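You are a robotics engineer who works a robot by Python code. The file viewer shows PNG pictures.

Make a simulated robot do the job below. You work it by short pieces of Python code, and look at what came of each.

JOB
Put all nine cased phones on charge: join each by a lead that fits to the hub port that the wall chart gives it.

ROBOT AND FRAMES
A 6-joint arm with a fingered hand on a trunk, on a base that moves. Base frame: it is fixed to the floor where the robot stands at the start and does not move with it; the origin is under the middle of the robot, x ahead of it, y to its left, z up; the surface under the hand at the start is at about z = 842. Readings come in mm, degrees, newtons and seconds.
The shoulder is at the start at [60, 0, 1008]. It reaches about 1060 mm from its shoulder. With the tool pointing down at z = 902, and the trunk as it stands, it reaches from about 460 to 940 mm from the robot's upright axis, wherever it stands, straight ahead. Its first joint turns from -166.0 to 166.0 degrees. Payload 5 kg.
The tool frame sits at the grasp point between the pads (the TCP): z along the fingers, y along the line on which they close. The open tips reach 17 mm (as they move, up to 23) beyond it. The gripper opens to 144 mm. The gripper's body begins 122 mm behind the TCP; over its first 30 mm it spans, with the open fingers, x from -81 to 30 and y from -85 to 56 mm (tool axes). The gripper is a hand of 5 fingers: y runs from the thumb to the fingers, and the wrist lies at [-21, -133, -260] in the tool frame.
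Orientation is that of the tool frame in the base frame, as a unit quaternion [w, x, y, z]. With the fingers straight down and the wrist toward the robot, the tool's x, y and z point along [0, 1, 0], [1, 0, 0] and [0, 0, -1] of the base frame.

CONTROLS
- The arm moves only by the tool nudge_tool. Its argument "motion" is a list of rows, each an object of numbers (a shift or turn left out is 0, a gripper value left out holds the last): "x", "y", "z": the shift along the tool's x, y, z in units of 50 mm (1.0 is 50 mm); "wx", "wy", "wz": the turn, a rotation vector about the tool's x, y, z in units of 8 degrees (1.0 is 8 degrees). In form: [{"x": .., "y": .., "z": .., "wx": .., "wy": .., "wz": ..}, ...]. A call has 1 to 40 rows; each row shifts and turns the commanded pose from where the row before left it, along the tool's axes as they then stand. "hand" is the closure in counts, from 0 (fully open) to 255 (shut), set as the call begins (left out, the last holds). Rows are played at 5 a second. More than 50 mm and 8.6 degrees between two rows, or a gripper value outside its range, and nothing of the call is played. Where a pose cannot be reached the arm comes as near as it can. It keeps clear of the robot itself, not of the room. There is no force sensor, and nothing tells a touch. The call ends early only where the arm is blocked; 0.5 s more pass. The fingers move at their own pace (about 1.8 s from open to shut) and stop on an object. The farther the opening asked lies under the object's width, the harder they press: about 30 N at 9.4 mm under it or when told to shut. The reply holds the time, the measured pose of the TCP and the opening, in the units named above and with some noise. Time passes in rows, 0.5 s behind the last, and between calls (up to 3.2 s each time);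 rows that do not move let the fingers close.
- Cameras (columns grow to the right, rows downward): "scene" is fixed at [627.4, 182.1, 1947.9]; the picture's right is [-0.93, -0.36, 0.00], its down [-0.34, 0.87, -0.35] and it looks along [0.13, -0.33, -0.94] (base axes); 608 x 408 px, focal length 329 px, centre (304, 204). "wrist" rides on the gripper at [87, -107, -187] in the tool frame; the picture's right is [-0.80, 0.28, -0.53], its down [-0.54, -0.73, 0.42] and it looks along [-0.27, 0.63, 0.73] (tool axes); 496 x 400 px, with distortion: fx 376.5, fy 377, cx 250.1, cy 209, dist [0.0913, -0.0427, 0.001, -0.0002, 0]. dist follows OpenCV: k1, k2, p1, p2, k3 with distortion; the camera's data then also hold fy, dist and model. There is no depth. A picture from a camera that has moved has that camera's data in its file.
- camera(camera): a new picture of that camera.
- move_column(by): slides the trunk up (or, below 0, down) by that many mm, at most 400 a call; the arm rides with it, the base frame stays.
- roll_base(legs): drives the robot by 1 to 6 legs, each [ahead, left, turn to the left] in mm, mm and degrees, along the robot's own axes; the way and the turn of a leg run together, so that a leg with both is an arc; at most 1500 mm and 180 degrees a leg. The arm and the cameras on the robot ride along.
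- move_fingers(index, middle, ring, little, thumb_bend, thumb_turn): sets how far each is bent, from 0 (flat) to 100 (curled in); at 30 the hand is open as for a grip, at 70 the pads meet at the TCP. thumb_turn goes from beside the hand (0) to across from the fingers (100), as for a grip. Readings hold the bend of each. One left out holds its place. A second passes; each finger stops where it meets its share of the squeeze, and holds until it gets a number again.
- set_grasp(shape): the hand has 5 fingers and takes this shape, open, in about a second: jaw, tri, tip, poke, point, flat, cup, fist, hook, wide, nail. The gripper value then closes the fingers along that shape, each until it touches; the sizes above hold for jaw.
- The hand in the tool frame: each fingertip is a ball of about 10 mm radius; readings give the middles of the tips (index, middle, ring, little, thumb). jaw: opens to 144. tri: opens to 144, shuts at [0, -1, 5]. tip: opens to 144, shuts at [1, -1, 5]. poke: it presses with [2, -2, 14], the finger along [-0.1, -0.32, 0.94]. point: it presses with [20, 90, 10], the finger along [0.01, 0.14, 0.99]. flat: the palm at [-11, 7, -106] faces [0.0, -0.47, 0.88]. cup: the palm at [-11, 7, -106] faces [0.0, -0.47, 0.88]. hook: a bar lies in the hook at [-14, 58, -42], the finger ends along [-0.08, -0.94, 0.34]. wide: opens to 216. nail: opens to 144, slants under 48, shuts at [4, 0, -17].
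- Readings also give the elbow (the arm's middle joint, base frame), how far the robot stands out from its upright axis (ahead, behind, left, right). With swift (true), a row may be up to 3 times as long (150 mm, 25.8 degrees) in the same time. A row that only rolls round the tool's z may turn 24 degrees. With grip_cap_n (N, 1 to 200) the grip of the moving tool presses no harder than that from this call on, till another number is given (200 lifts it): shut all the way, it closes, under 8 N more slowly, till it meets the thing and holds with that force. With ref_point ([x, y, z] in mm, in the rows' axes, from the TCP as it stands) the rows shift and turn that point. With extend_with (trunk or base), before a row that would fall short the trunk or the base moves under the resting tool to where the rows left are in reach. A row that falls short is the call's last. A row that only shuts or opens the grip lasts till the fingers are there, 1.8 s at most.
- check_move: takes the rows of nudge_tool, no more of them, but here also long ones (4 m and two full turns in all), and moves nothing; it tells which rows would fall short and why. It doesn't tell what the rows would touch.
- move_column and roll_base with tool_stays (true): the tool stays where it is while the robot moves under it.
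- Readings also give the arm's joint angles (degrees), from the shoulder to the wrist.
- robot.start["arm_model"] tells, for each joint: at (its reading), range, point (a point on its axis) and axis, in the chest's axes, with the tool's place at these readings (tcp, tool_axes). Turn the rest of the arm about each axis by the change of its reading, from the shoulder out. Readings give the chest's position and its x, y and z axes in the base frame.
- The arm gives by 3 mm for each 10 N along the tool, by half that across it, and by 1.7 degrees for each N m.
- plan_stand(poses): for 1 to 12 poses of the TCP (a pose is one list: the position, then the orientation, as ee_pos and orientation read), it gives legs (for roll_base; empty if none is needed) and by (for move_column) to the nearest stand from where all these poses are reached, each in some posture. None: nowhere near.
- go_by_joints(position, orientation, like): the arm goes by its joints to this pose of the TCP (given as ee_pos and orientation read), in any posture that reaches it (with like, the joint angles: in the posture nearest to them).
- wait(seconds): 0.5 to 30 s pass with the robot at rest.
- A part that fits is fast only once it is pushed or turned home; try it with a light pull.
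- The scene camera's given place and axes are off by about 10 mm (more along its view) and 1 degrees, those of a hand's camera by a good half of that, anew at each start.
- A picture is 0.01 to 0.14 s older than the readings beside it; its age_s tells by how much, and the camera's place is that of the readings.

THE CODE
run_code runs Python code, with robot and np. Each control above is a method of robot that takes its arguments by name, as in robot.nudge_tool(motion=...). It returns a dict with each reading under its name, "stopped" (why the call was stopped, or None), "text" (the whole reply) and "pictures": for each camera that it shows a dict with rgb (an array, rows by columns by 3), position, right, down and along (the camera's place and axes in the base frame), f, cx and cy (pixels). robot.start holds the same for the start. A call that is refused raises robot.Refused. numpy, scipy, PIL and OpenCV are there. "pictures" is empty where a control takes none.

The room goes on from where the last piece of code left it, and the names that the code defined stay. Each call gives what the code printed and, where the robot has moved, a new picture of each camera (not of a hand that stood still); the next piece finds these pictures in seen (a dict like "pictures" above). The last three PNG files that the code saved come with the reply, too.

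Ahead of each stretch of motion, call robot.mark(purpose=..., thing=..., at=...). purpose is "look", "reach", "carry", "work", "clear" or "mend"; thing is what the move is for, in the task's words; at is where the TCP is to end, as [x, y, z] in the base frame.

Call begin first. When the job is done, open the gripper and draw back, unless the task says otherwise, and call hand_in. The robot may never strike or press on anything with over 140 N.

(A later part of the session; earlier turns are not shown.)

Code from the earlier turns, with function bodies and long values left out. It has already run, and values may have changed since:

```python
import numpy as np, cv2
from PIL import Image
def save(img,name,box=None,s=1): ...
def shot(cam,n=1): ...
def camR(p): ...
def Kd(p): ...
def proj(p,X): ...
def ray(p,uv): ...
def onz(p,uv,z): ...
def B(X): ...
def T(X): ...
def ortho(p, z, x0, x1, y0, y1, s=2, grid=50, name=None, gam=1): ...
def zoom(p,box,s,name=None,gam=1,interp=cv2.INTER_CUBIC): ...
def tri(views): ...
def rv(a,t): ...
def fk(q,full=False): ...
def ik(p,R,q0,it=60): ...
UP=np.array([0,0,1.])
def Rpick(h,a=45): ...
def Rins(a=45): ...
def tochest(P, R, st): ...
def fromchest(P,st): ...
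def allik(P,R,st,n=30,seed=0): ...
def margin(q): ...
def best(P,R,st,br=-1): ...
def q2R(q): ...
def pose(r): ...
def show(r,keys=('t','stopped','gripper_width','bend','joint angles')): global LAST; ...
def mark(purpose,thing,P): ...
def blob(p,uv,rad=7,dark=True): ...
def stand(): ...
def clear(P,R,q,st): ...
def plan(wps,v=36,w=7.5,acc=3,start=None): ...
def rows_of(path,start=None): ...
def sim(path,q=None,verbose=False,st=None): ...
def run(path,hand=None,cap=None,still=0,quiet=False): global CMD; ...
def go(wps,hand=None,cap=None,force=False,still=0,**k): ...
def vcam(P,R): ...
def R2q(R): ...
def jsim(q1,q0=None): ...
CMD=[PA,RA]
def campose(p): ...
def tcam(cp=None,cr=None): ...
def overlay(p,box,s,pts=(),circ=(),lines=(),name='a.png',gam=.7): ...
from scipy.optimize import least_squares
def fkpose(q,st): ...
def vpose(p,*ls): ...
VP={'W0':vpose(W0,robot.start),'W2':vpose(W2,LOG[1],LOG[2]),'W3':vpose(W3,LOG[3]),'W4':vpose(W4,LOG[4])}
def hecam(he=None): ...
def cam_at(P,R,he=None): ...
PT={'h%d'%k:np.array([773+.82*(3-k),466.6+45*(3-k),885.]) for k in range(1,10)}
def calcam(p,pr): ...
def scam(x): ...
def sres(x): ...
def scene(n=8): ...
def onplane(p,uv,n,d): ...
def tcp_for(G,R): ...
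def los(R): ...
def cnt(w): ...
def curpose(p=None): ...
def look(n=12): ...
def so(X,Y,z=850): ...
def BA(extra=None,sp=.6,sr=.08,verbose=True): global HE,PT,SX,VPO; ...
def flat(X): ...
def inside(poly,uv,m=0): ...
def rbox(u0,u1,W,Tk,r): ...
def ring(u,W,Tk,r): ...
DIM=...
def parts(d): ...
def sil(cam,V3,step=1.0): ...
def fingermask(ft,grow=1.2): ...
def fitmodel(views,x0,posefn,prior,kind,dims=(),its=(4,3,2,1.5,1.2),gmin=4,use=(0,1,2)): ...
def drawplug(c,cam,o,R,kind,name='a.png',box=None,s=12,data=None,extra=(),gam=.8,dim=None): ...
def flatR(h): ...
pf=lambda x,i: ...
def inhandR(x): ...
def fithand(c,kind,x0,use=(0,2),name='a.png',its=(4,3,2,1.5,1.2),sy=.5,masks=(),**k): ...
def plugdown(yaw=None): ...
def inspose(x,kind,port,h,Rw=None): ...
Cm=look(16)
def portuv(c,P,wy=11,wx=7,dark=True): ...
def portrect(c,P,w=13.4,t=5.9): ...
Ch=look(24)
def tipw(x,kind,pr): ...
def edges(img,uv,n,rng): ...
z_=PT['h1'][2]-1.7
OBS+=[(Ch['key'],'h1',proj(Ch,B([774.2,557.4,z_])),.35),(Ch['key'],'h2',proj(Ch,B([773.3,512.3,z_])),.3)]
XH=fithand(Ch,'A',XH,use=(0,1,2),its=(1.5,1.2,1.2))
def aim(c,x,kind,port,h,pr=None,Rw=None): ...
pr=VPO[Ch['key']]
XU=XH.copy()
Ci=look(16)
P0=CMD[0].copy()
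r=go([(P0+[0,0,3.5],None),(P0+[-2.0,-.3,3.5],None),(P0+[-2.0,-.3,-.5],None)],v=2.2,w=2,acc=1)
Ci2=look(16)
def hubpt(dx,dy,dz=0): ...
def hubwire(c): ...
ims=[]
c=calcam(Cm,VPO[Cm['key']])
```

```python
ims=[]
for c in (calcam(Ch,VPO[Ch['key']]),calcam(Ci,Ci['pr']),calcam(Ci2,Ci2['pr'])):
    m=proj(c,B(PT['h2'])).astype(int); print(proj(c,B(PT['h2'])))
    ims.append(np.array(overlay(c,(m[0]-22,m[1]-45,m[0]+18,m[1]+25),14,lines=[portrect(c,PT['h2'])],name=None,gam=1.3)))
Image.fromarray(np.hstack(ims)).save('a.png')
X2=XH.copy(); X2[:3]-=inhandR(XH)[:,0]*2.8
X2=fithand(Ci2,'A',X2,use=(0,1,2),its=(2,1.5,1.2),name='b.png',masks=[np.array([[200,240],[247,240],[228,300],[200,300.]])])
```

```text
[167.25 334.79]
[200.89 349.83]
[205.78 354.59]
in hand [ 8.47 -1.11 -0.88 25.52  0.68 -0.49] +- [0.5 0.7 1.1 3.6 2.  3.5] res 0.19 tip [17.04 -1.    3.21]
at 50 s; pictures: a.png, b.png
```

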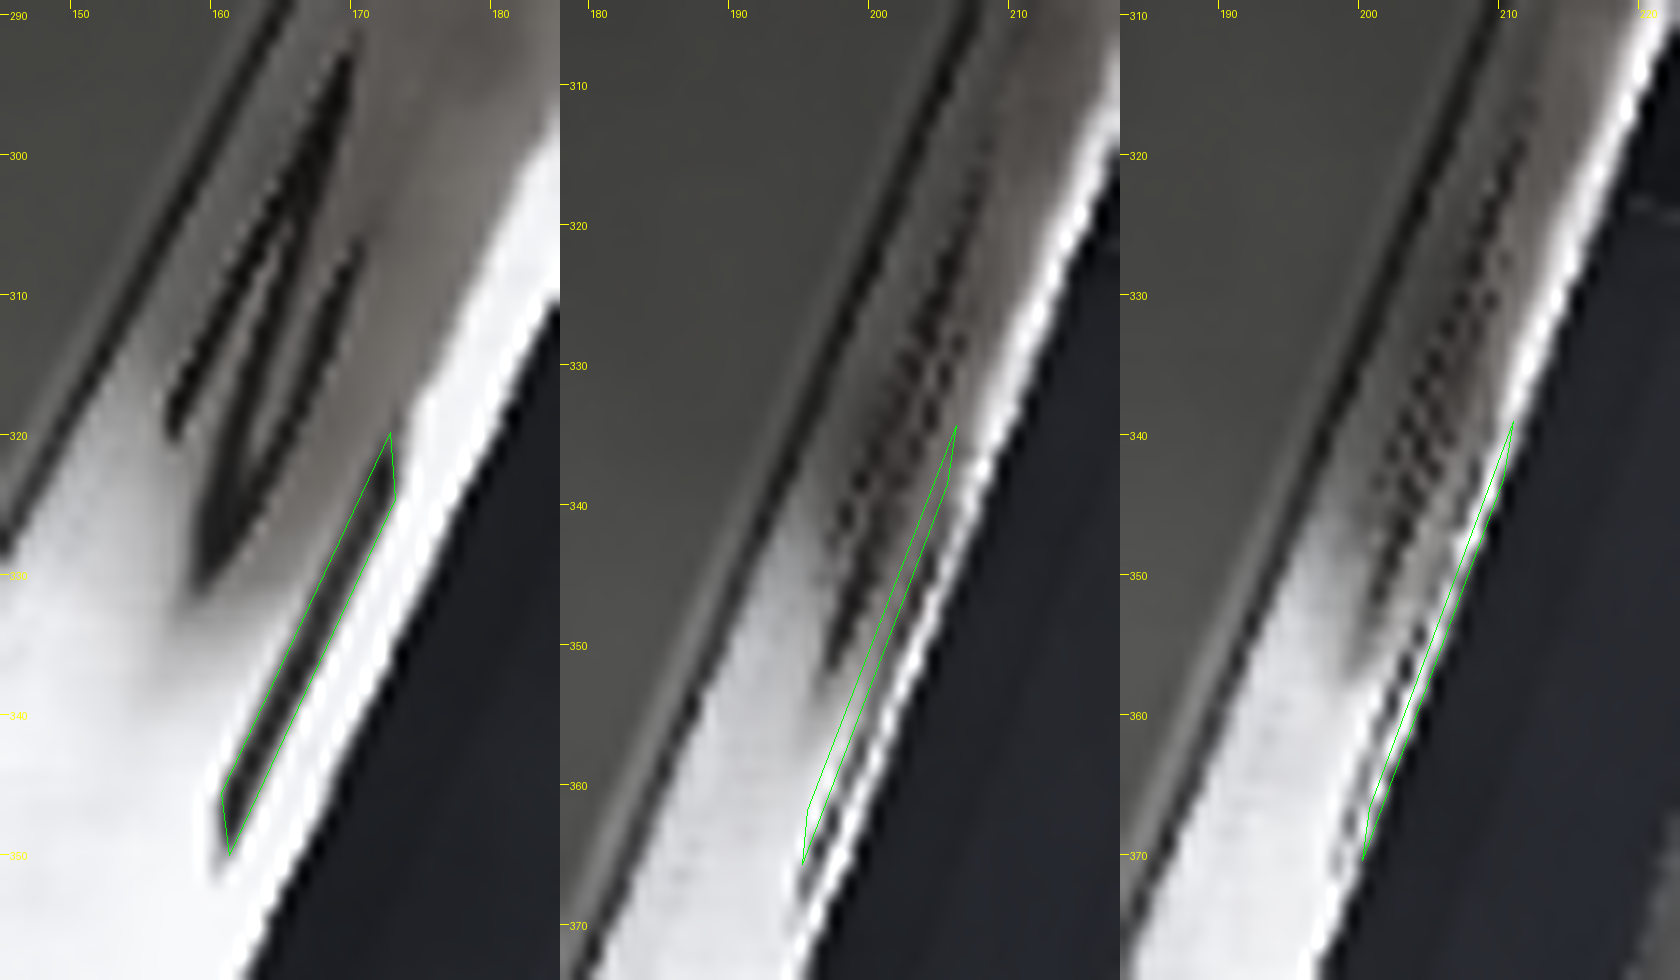

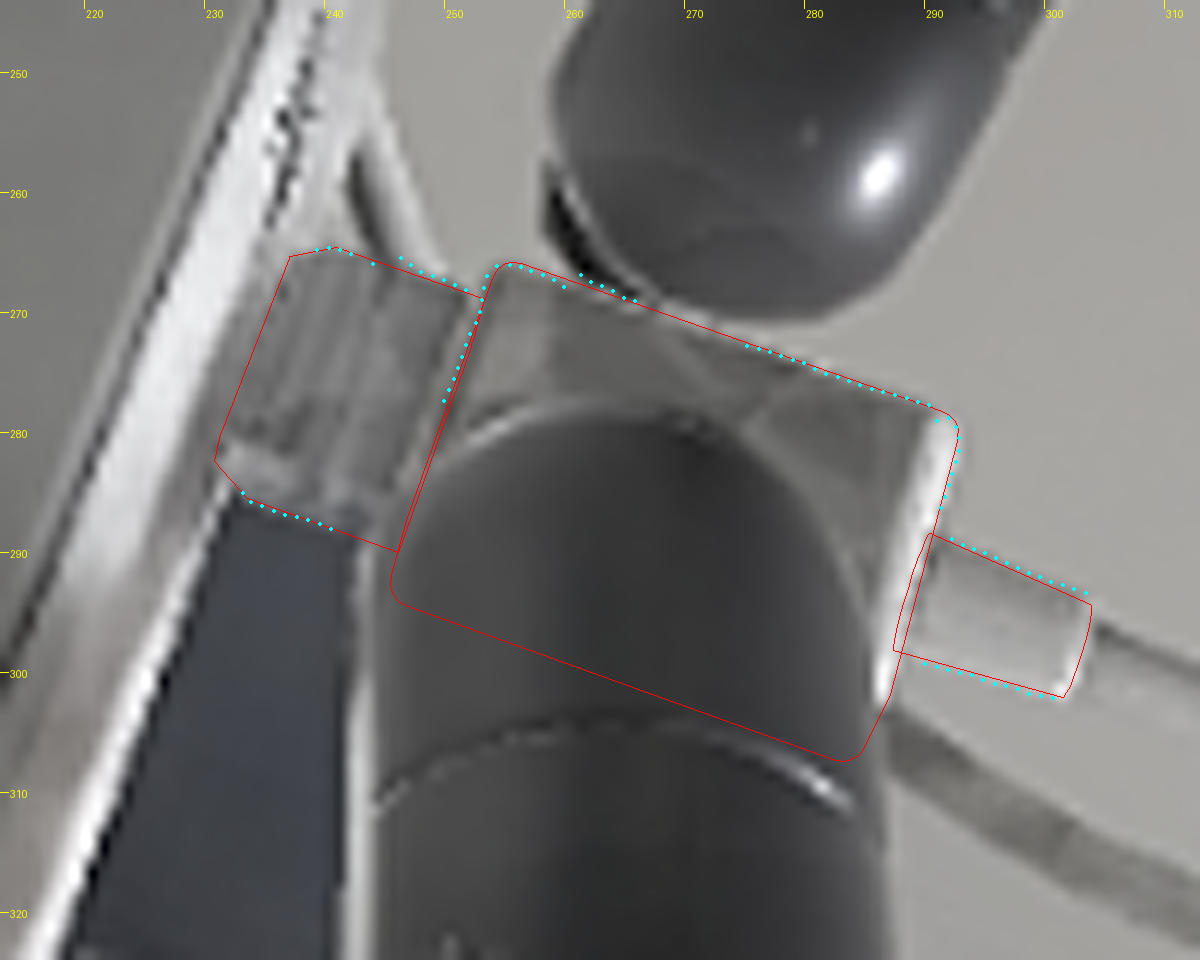

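```python
P0=CMD[0].copy()
r=go([(P0+[0,0,2],None),(P0+[-.1,-1.9,2],None),(P0+[-.1,-1.9,-1.8],None)],v=1.6,w=2,acc=1)
Ci3=look(16)
drawplug(Ci3,hecam(),X2[:3],inhandR(X2),'A','b.png',box=(190,180,310,380),s=7,extra=[portrect(Ci3,PT['h1']),portrect(Ci3,PT['h2'])]+hubwire(Ci3))
drawplug(Ci3,hecam(),X2[:3],inhandR(X2),'A','a.png',box=(210,240,310,320),s=12)
print('tip-port',tipw(X2,'A',Ci3['pr'])-PT['h1'],r['fingertips'])
```

```text
sim: rows 5 err 0.0 jump 0 margin 33 q5 59..60 clear 17 ('cam', 'table') q [ 31.  43.   0. 114. -23. -60. -43.]
TCP [779.6 558.2 885.3] t=51.8 stopped=None gripper_width=7.7 bend=[74.0, 100.0, 100.0, 100.0, 53.0, 100.0] joint angles=[31.0, 43.2, 0.0, 113.9, -22.4, -59.9, -43.3]
   meas-cmd [-0.1 -0.5 -0. ] [-0.09 -0.15  0.12]
W21 pose-cmd [-0.2 -0.8 -0.3] [-0.04 -0.14  0.03] fk-cmd [-0.5 -0.9  1.6]
tip-port [ 1.18 -0.85 -2.6 ] [[4.7, 14.1, -14.9], [-12.0, -2.7, -82.0], [-35.6, -6.0, -91.6], [-52.9, -9.4, -99.4], [5.2, -16.6, -17.9]]
at 52 s; pictures: scene, wrist, b.png, a.png
```

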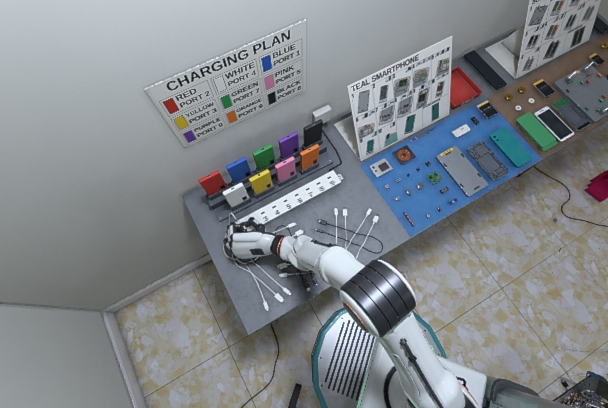

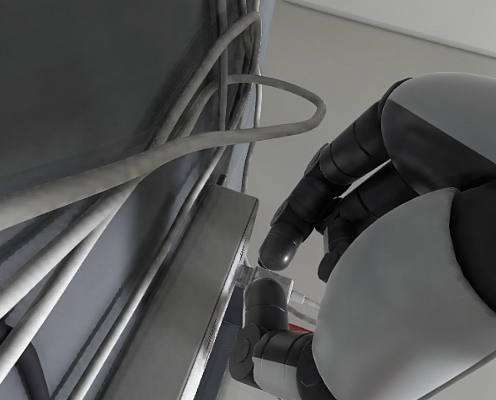

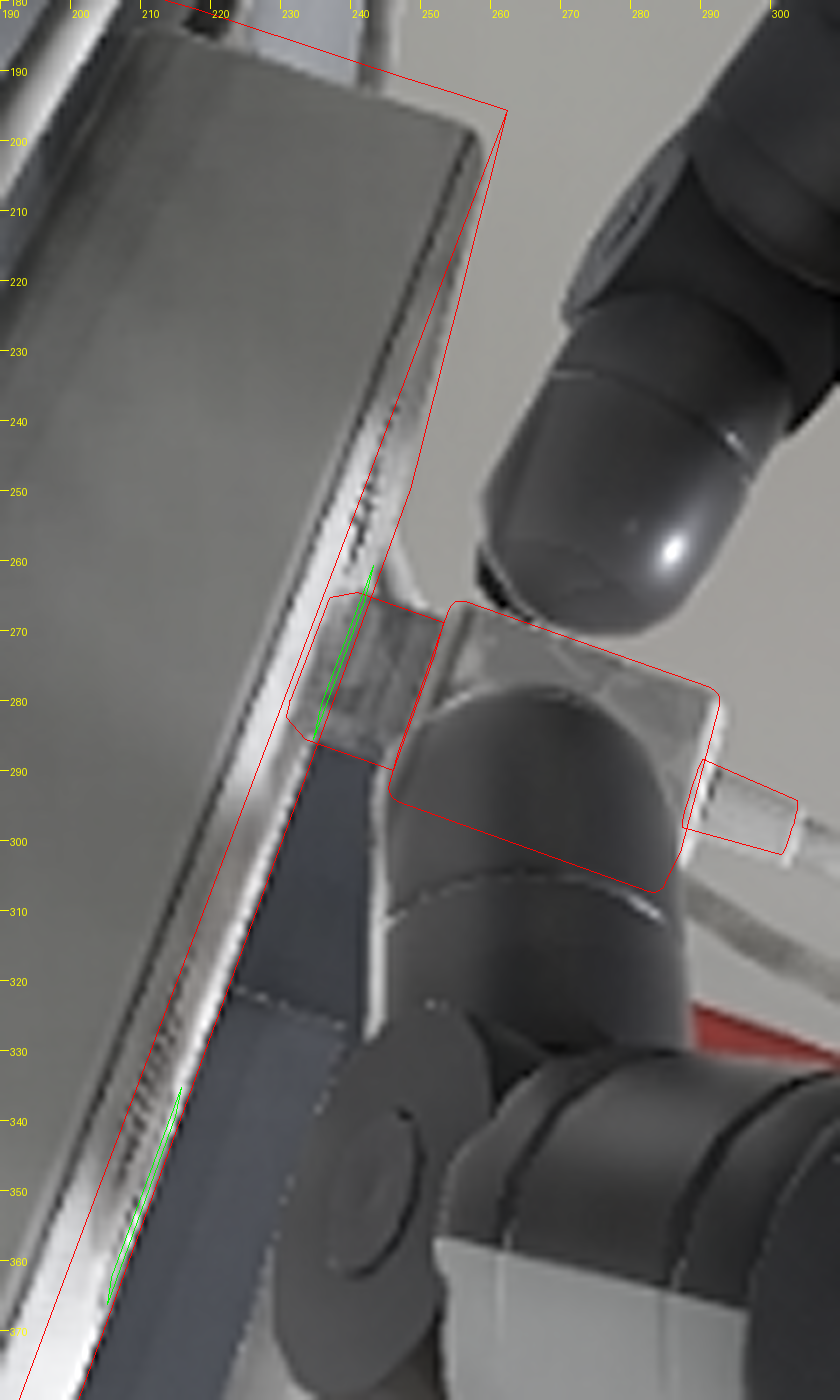

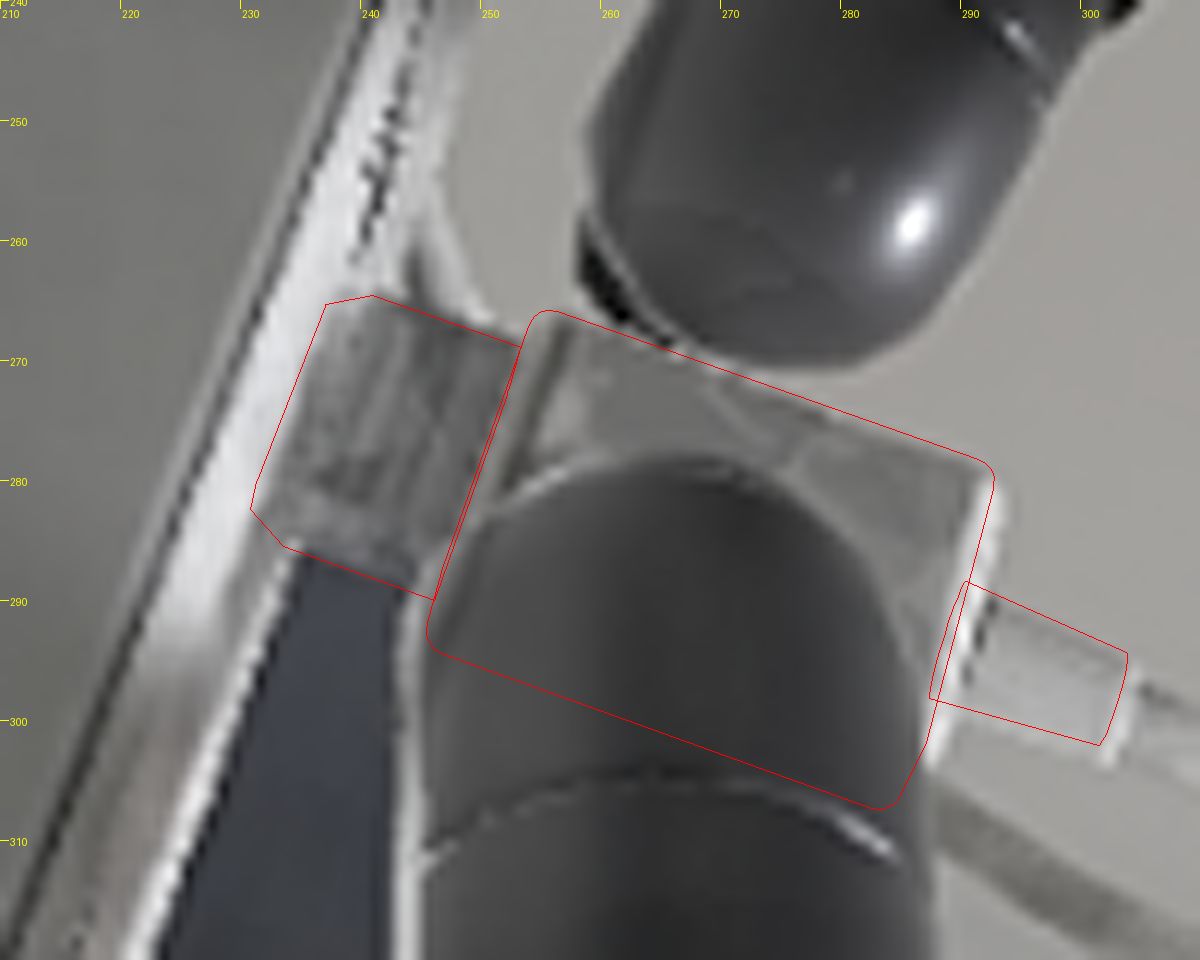

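```python
P0=CMD[0].copy()
r=run([(P0,CMD[1])]*2+[(P0+[0,0,-1.5*k],CMD[1]) for k in (1,2)],hand=255,cap=25)
Ci4=look(16)
drawplug(Ci4,hecam(),X2[:3],inhandR(X2),'A','a.png',box=(210,235,320,325),s=12)
print('tip-port',tipw(X2,'A',Ci4['pr'])-PT['h1'],r['fingertips'])
```

```text
TCP [780.1 560.4 884.7] t=53.1 stopped=None gripper_width=6.2 bend=[74.0, 100.0, 100.0, 100.0, 54.0, 100.0] joint angles=[30.9, 43.4, 0.0, 113.8, -22.3, -60.1, -43.4]
   meas-cmd [0.3 1.7 2.4] [-0.18 -0.39  0.19]
W22 pose-cmd [0.1 0.4 1.4] [-0.09 -0.26  0.11] fk-cmd [-0.5  0.6  3.8]
tip-port [ 1.56  0.4  -3.9 ] [[12.4, 11.6, -14.3], [-12.0, -2.9, -83.5], [-36.0, -5.7, -92.9], [-53.0, -8.8, -101.2], [4.3, -14.4, -18.1]]
at 54 s; pictures: scene, wrist, a.png
```

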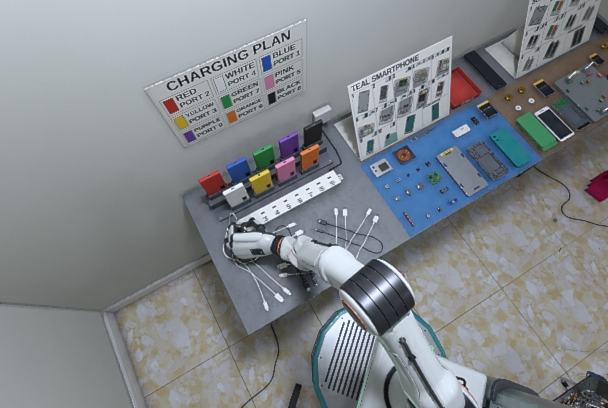

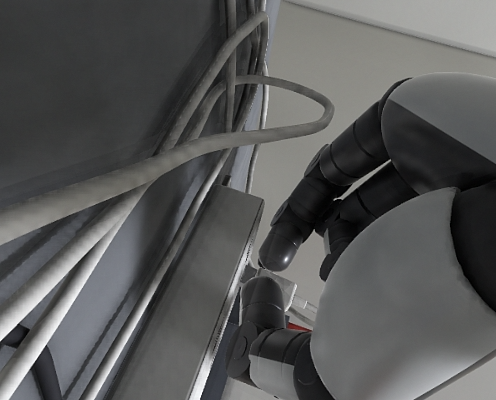

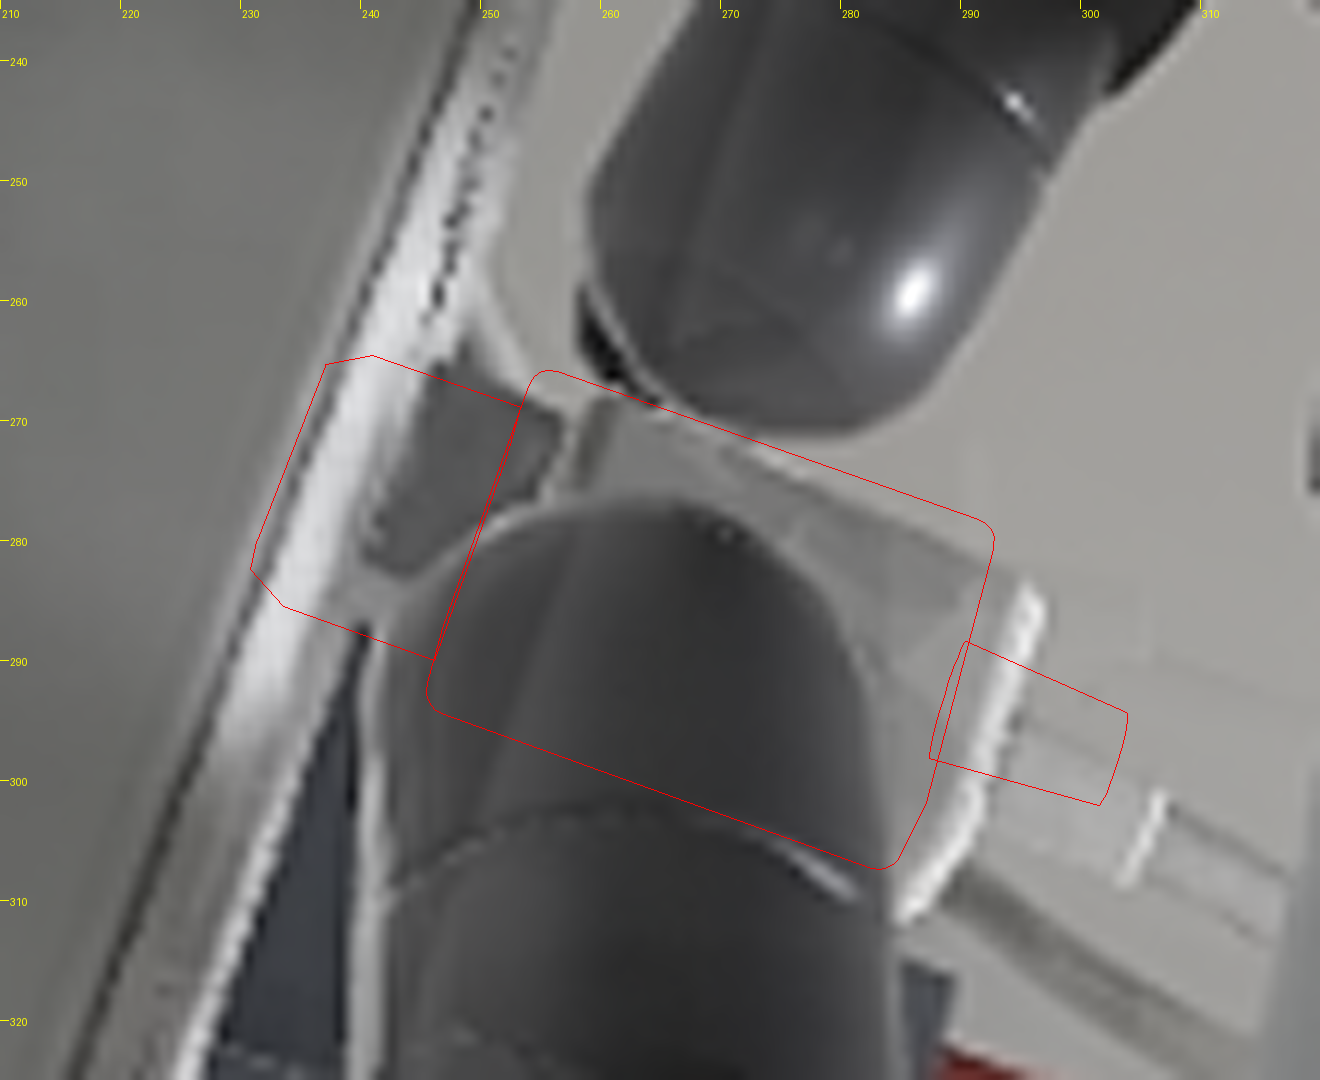

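```python
p=shot('wrist',16); overlay(p,(200,215,340,345),9,name='a.png',gam=.8); print(campose(p)[0],CMD[0],p['age_s'])
S=scene(16); zoom(S,(205,195,305,275),13,'b.png',gam=.8)
```

```text
[779.65 557.88 882.75] [779.73 558.7  882.32] 0.03
at 54 s; pictures: a.png, b.png
```

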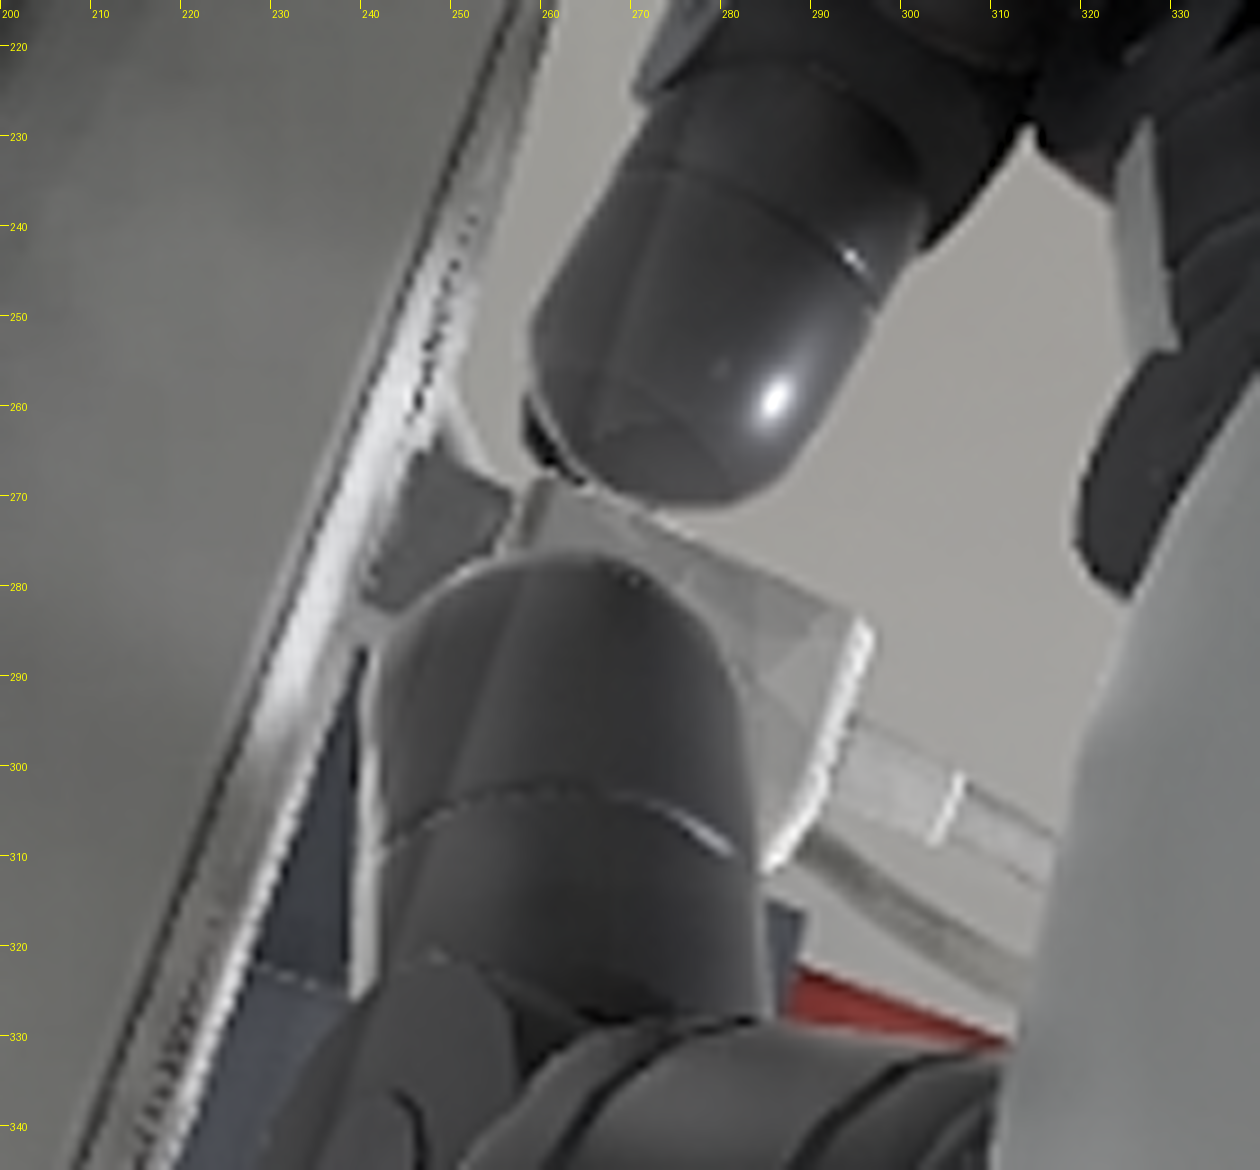

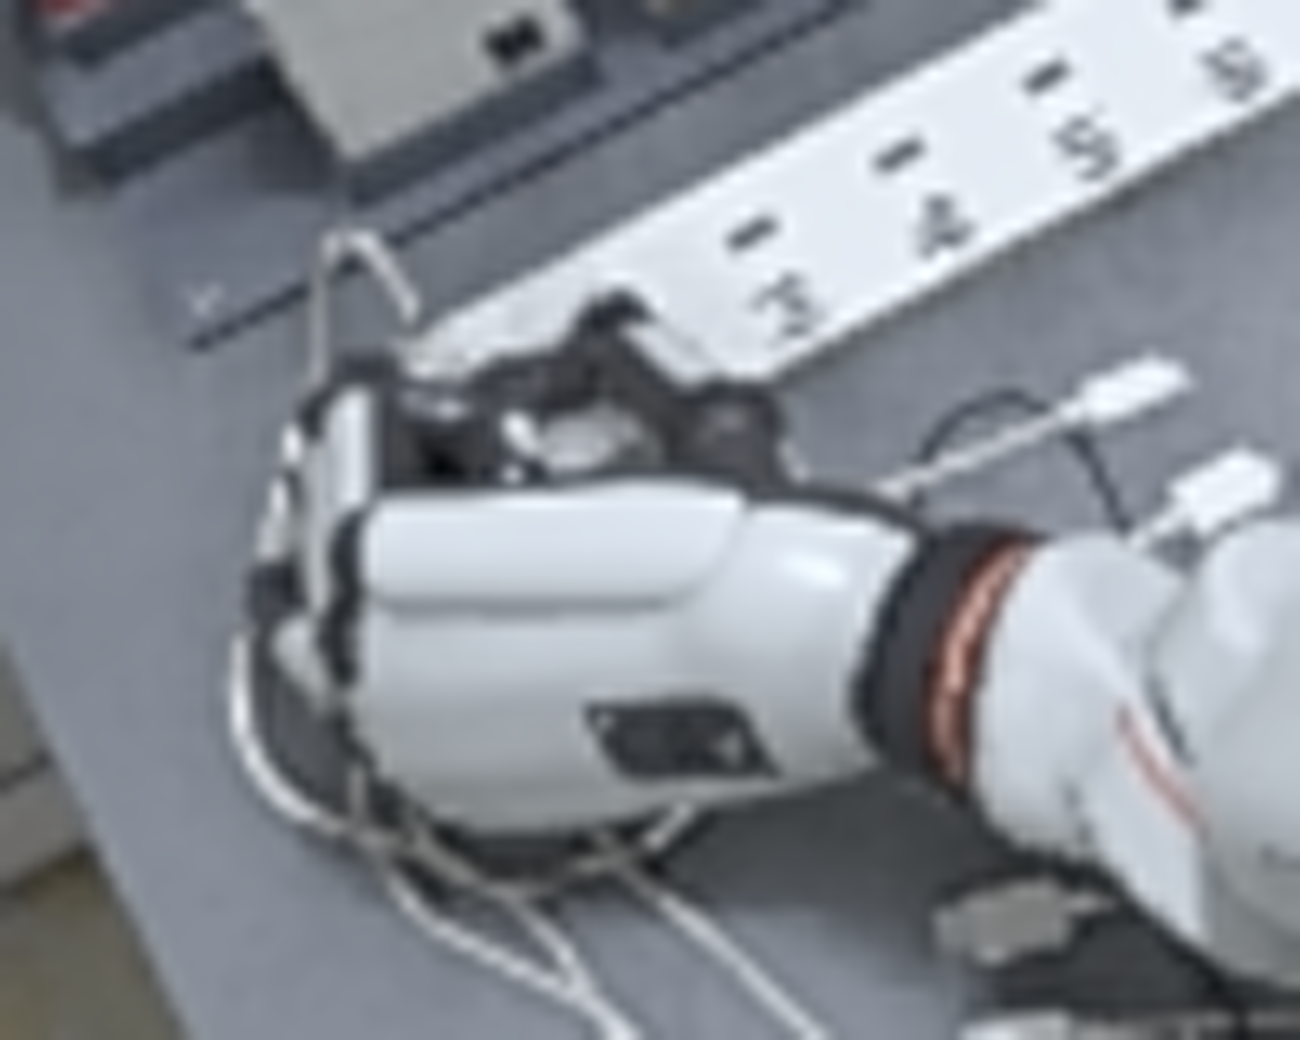

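```python
P0=CMD[0].copy()
mark('mend','hub plug into port 1',P0+[0,0,3])
r=run([(P0,CMD[1])]*2+[(P0+[0,0,1.5*k],CMD[1]) for k in (1,2)],hand=255,cap=4)
Ci5=look(16)
drawplug(Ci5,hecam(),X2[:3],inhandR(X2),'A','a.png',box=(210,235,320,325),s=12)
print(r['fingertips'])
```

```text
TCP [778.9 558.5 883.4] t=55.2 stopped=None gripper_width=7.4 bend=[74.0, 98.0, 99.0, 100.0, 53.0, 100.0] joint angles=[31.0, 43.3, 0.0, 113.8, -22.5, -59.9, -43.2]
   meas-cmd [-0.9 -0.2 -1.9] [-0.03 -0.14  0.03]
W23 pose-cmd [-0.5 -0.9 -0.9] [-0.04 -0.1   0.03] fk-cmd [-0.3 -0.5  1. ]
[[4.7, 14.4, -15.2], [-12.1, -4.4, -76.4], [-36.5, -8.0, -87.5], [-51.8, -10.3, -95.9], [5.1, -17.3, -17.9]]
at 56 s; pictures: scene, wrist, a.png
```

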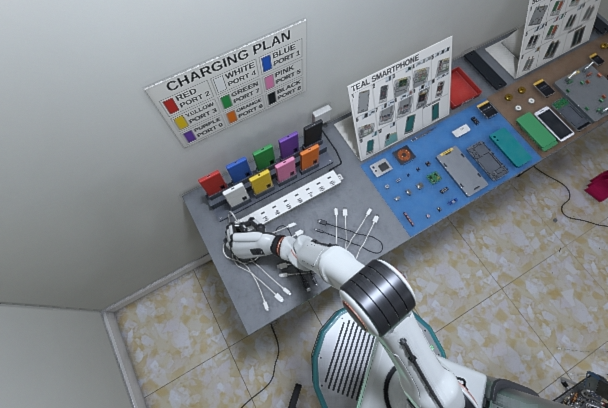

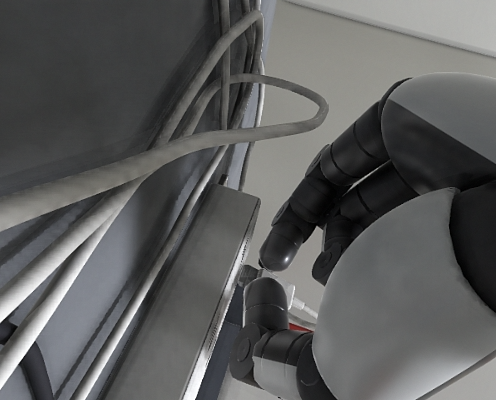

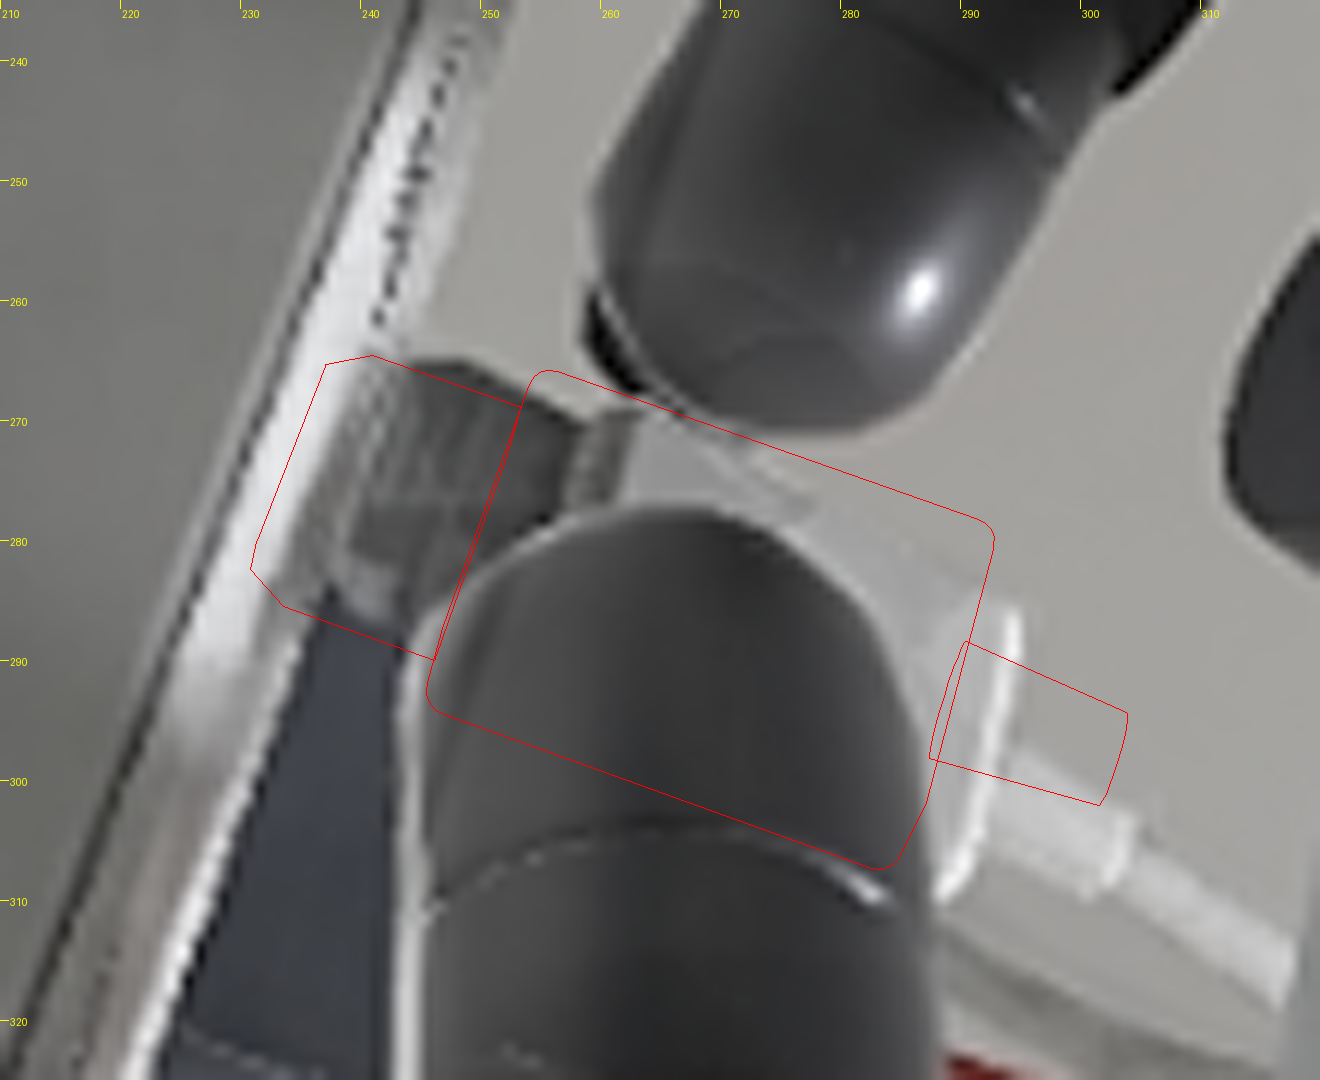

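```python
def fitpts(kind,pts,x0,ym=-.7):
    d=DIM[kind]; t=hecam()
    def f(x):
        R=inhandR(x); g=x[:3]-R[:,0]*8
        return np.r_[np.ravel([(proj(t,x[:3]+R@np.array(p,float))-uv)/.5 for p,uv in pts]),(g[1]-ym)/.7,x[4]/3,x[5]/4]
    s=least_squares(f,x0); print(s.x.round(1),s.fun.round(1)); return s.x
X5=fitpts('A',[((-31.2,0,0),(302.7,306.3)),((-22.9,7.3,-3.4),(294.3,285.7)),((-.3,7.3,-3.4),(261.5,269)),((7.5,6,-2),(247.5,264.8)),((9.5,-5.1,1.3),(237.5,284.5))],X2)
X4=fitpts('A',[((-31.2,0,0),(305.4,304.7)),((-22.9,7.3,-3.4),(296.3,284)),((-.3,7.3,-3.4),(259.7,268.2)),((-22.9,-7.3,3.4),(285.5,311.7))],X2)
drawplug(Ci5,hecam(),X5[:3],inhandR(X5),'A','a.png',box=(210,235,320,325),s=10)
drawplug(Ci4,hecam(),X4[:3],inhandR(X4),'A','b.png',box=(210,235,320,325),s=10)
print(tipw(X4,'A',Ci4['pr'])-PT['h1'],tipw(X5,'A',Ci5['pr'])-PT['h1'])
```

```text
[ 5.4 -1.6 -2.3  7.9 -1.4  2.4] [-1.1 -1.8  1.5  0.9 -0.3  0.3  0.7  2.5 -0.7 -2.2 -1.  -0.5  0.6]
[ 5.7 -0.6 -0.6 22.5  4.1 -0.6] [-1.  -1.1  0.2  0.9  0.3  0.1  0.6 -0.1 -0.7  1.4 -0.1]
[ 2.49  1.47 -1.42] [-1.9  -1.69  0.57]
at 56 s; pictures: a.png, b.png
```

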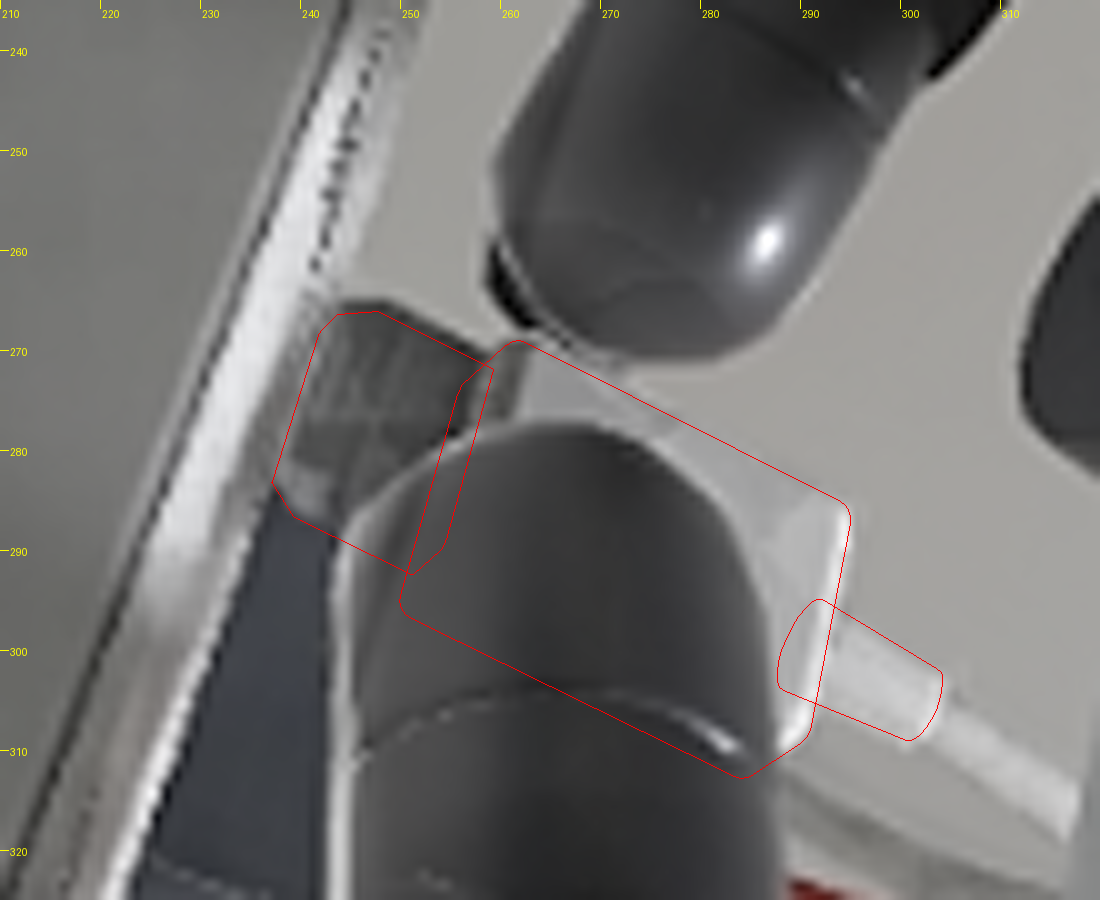

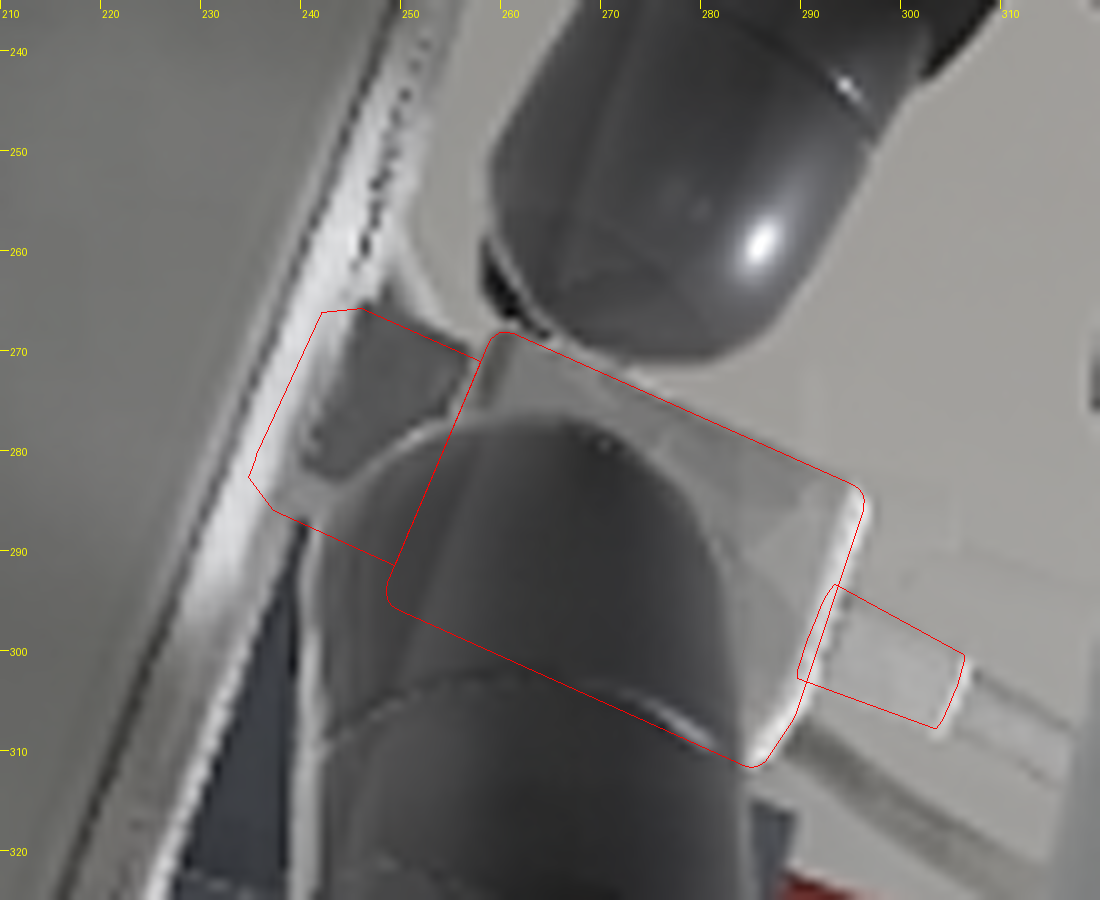

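```python
Rw=flatR(180); Rp=inhandR([0,0,0,9,0,0]); Rl=Rw@Rp.T
Pl=np.array([575,664,847.0])-Rl@X5[:3]
mark('mend','hub plug of the lead for the blue phone',Pl)
P0=CMD[0].copy()
r=go([(P0+[-3,3,22],None),((715,630,925),Rins(62)),((620,660,895),Rpick(180,2)),(Pl+[0,0,14],Rl)],hand=255,cap=9,v=22,w=5.5)
C=look(16); overlay(C,(190,215,340,345),8,name='a.png',gam=.8); print(r['fingertips'])
S=scene(8); ortho(S,846,430,900,380,720,3,name='b.png')
```

```text
sim: rows 18 err 0.0 jump 16 margin 32 q5 33..61 clear 24 ('cam', 'table') q [  22.   42.    0.   94. -113.  -61.   91.]
TCP [579.7 665.7 857.4] t=59.9 stopped=None gripper_width=6.3 bend=[74.0, 99.0, 100.0, 100.0, 53.0, 100.0] joint angles=[22.0, 42.2, 0.0, 94.3, -113.2, -61.5, 91.1]
   meas-cmd [-0.3  0.1 -0.5] [-0.2   0.03  0.25]
W24 pose-cmd [-0.5  0.4 -0.5] [-0.23  0.07  0.17] fk-cmd [-0.6 -0.9  1.4]
[[4.8, 13.7, -15.1], [-11.8, -4.7, -78.9], [-34.9, -7.1, -88.9], [-51.7, -9.0, -97.6], [4.8, -15.6, -18.3]]
at 60 s; pictures: scene, wrist, a.png, b.png
```

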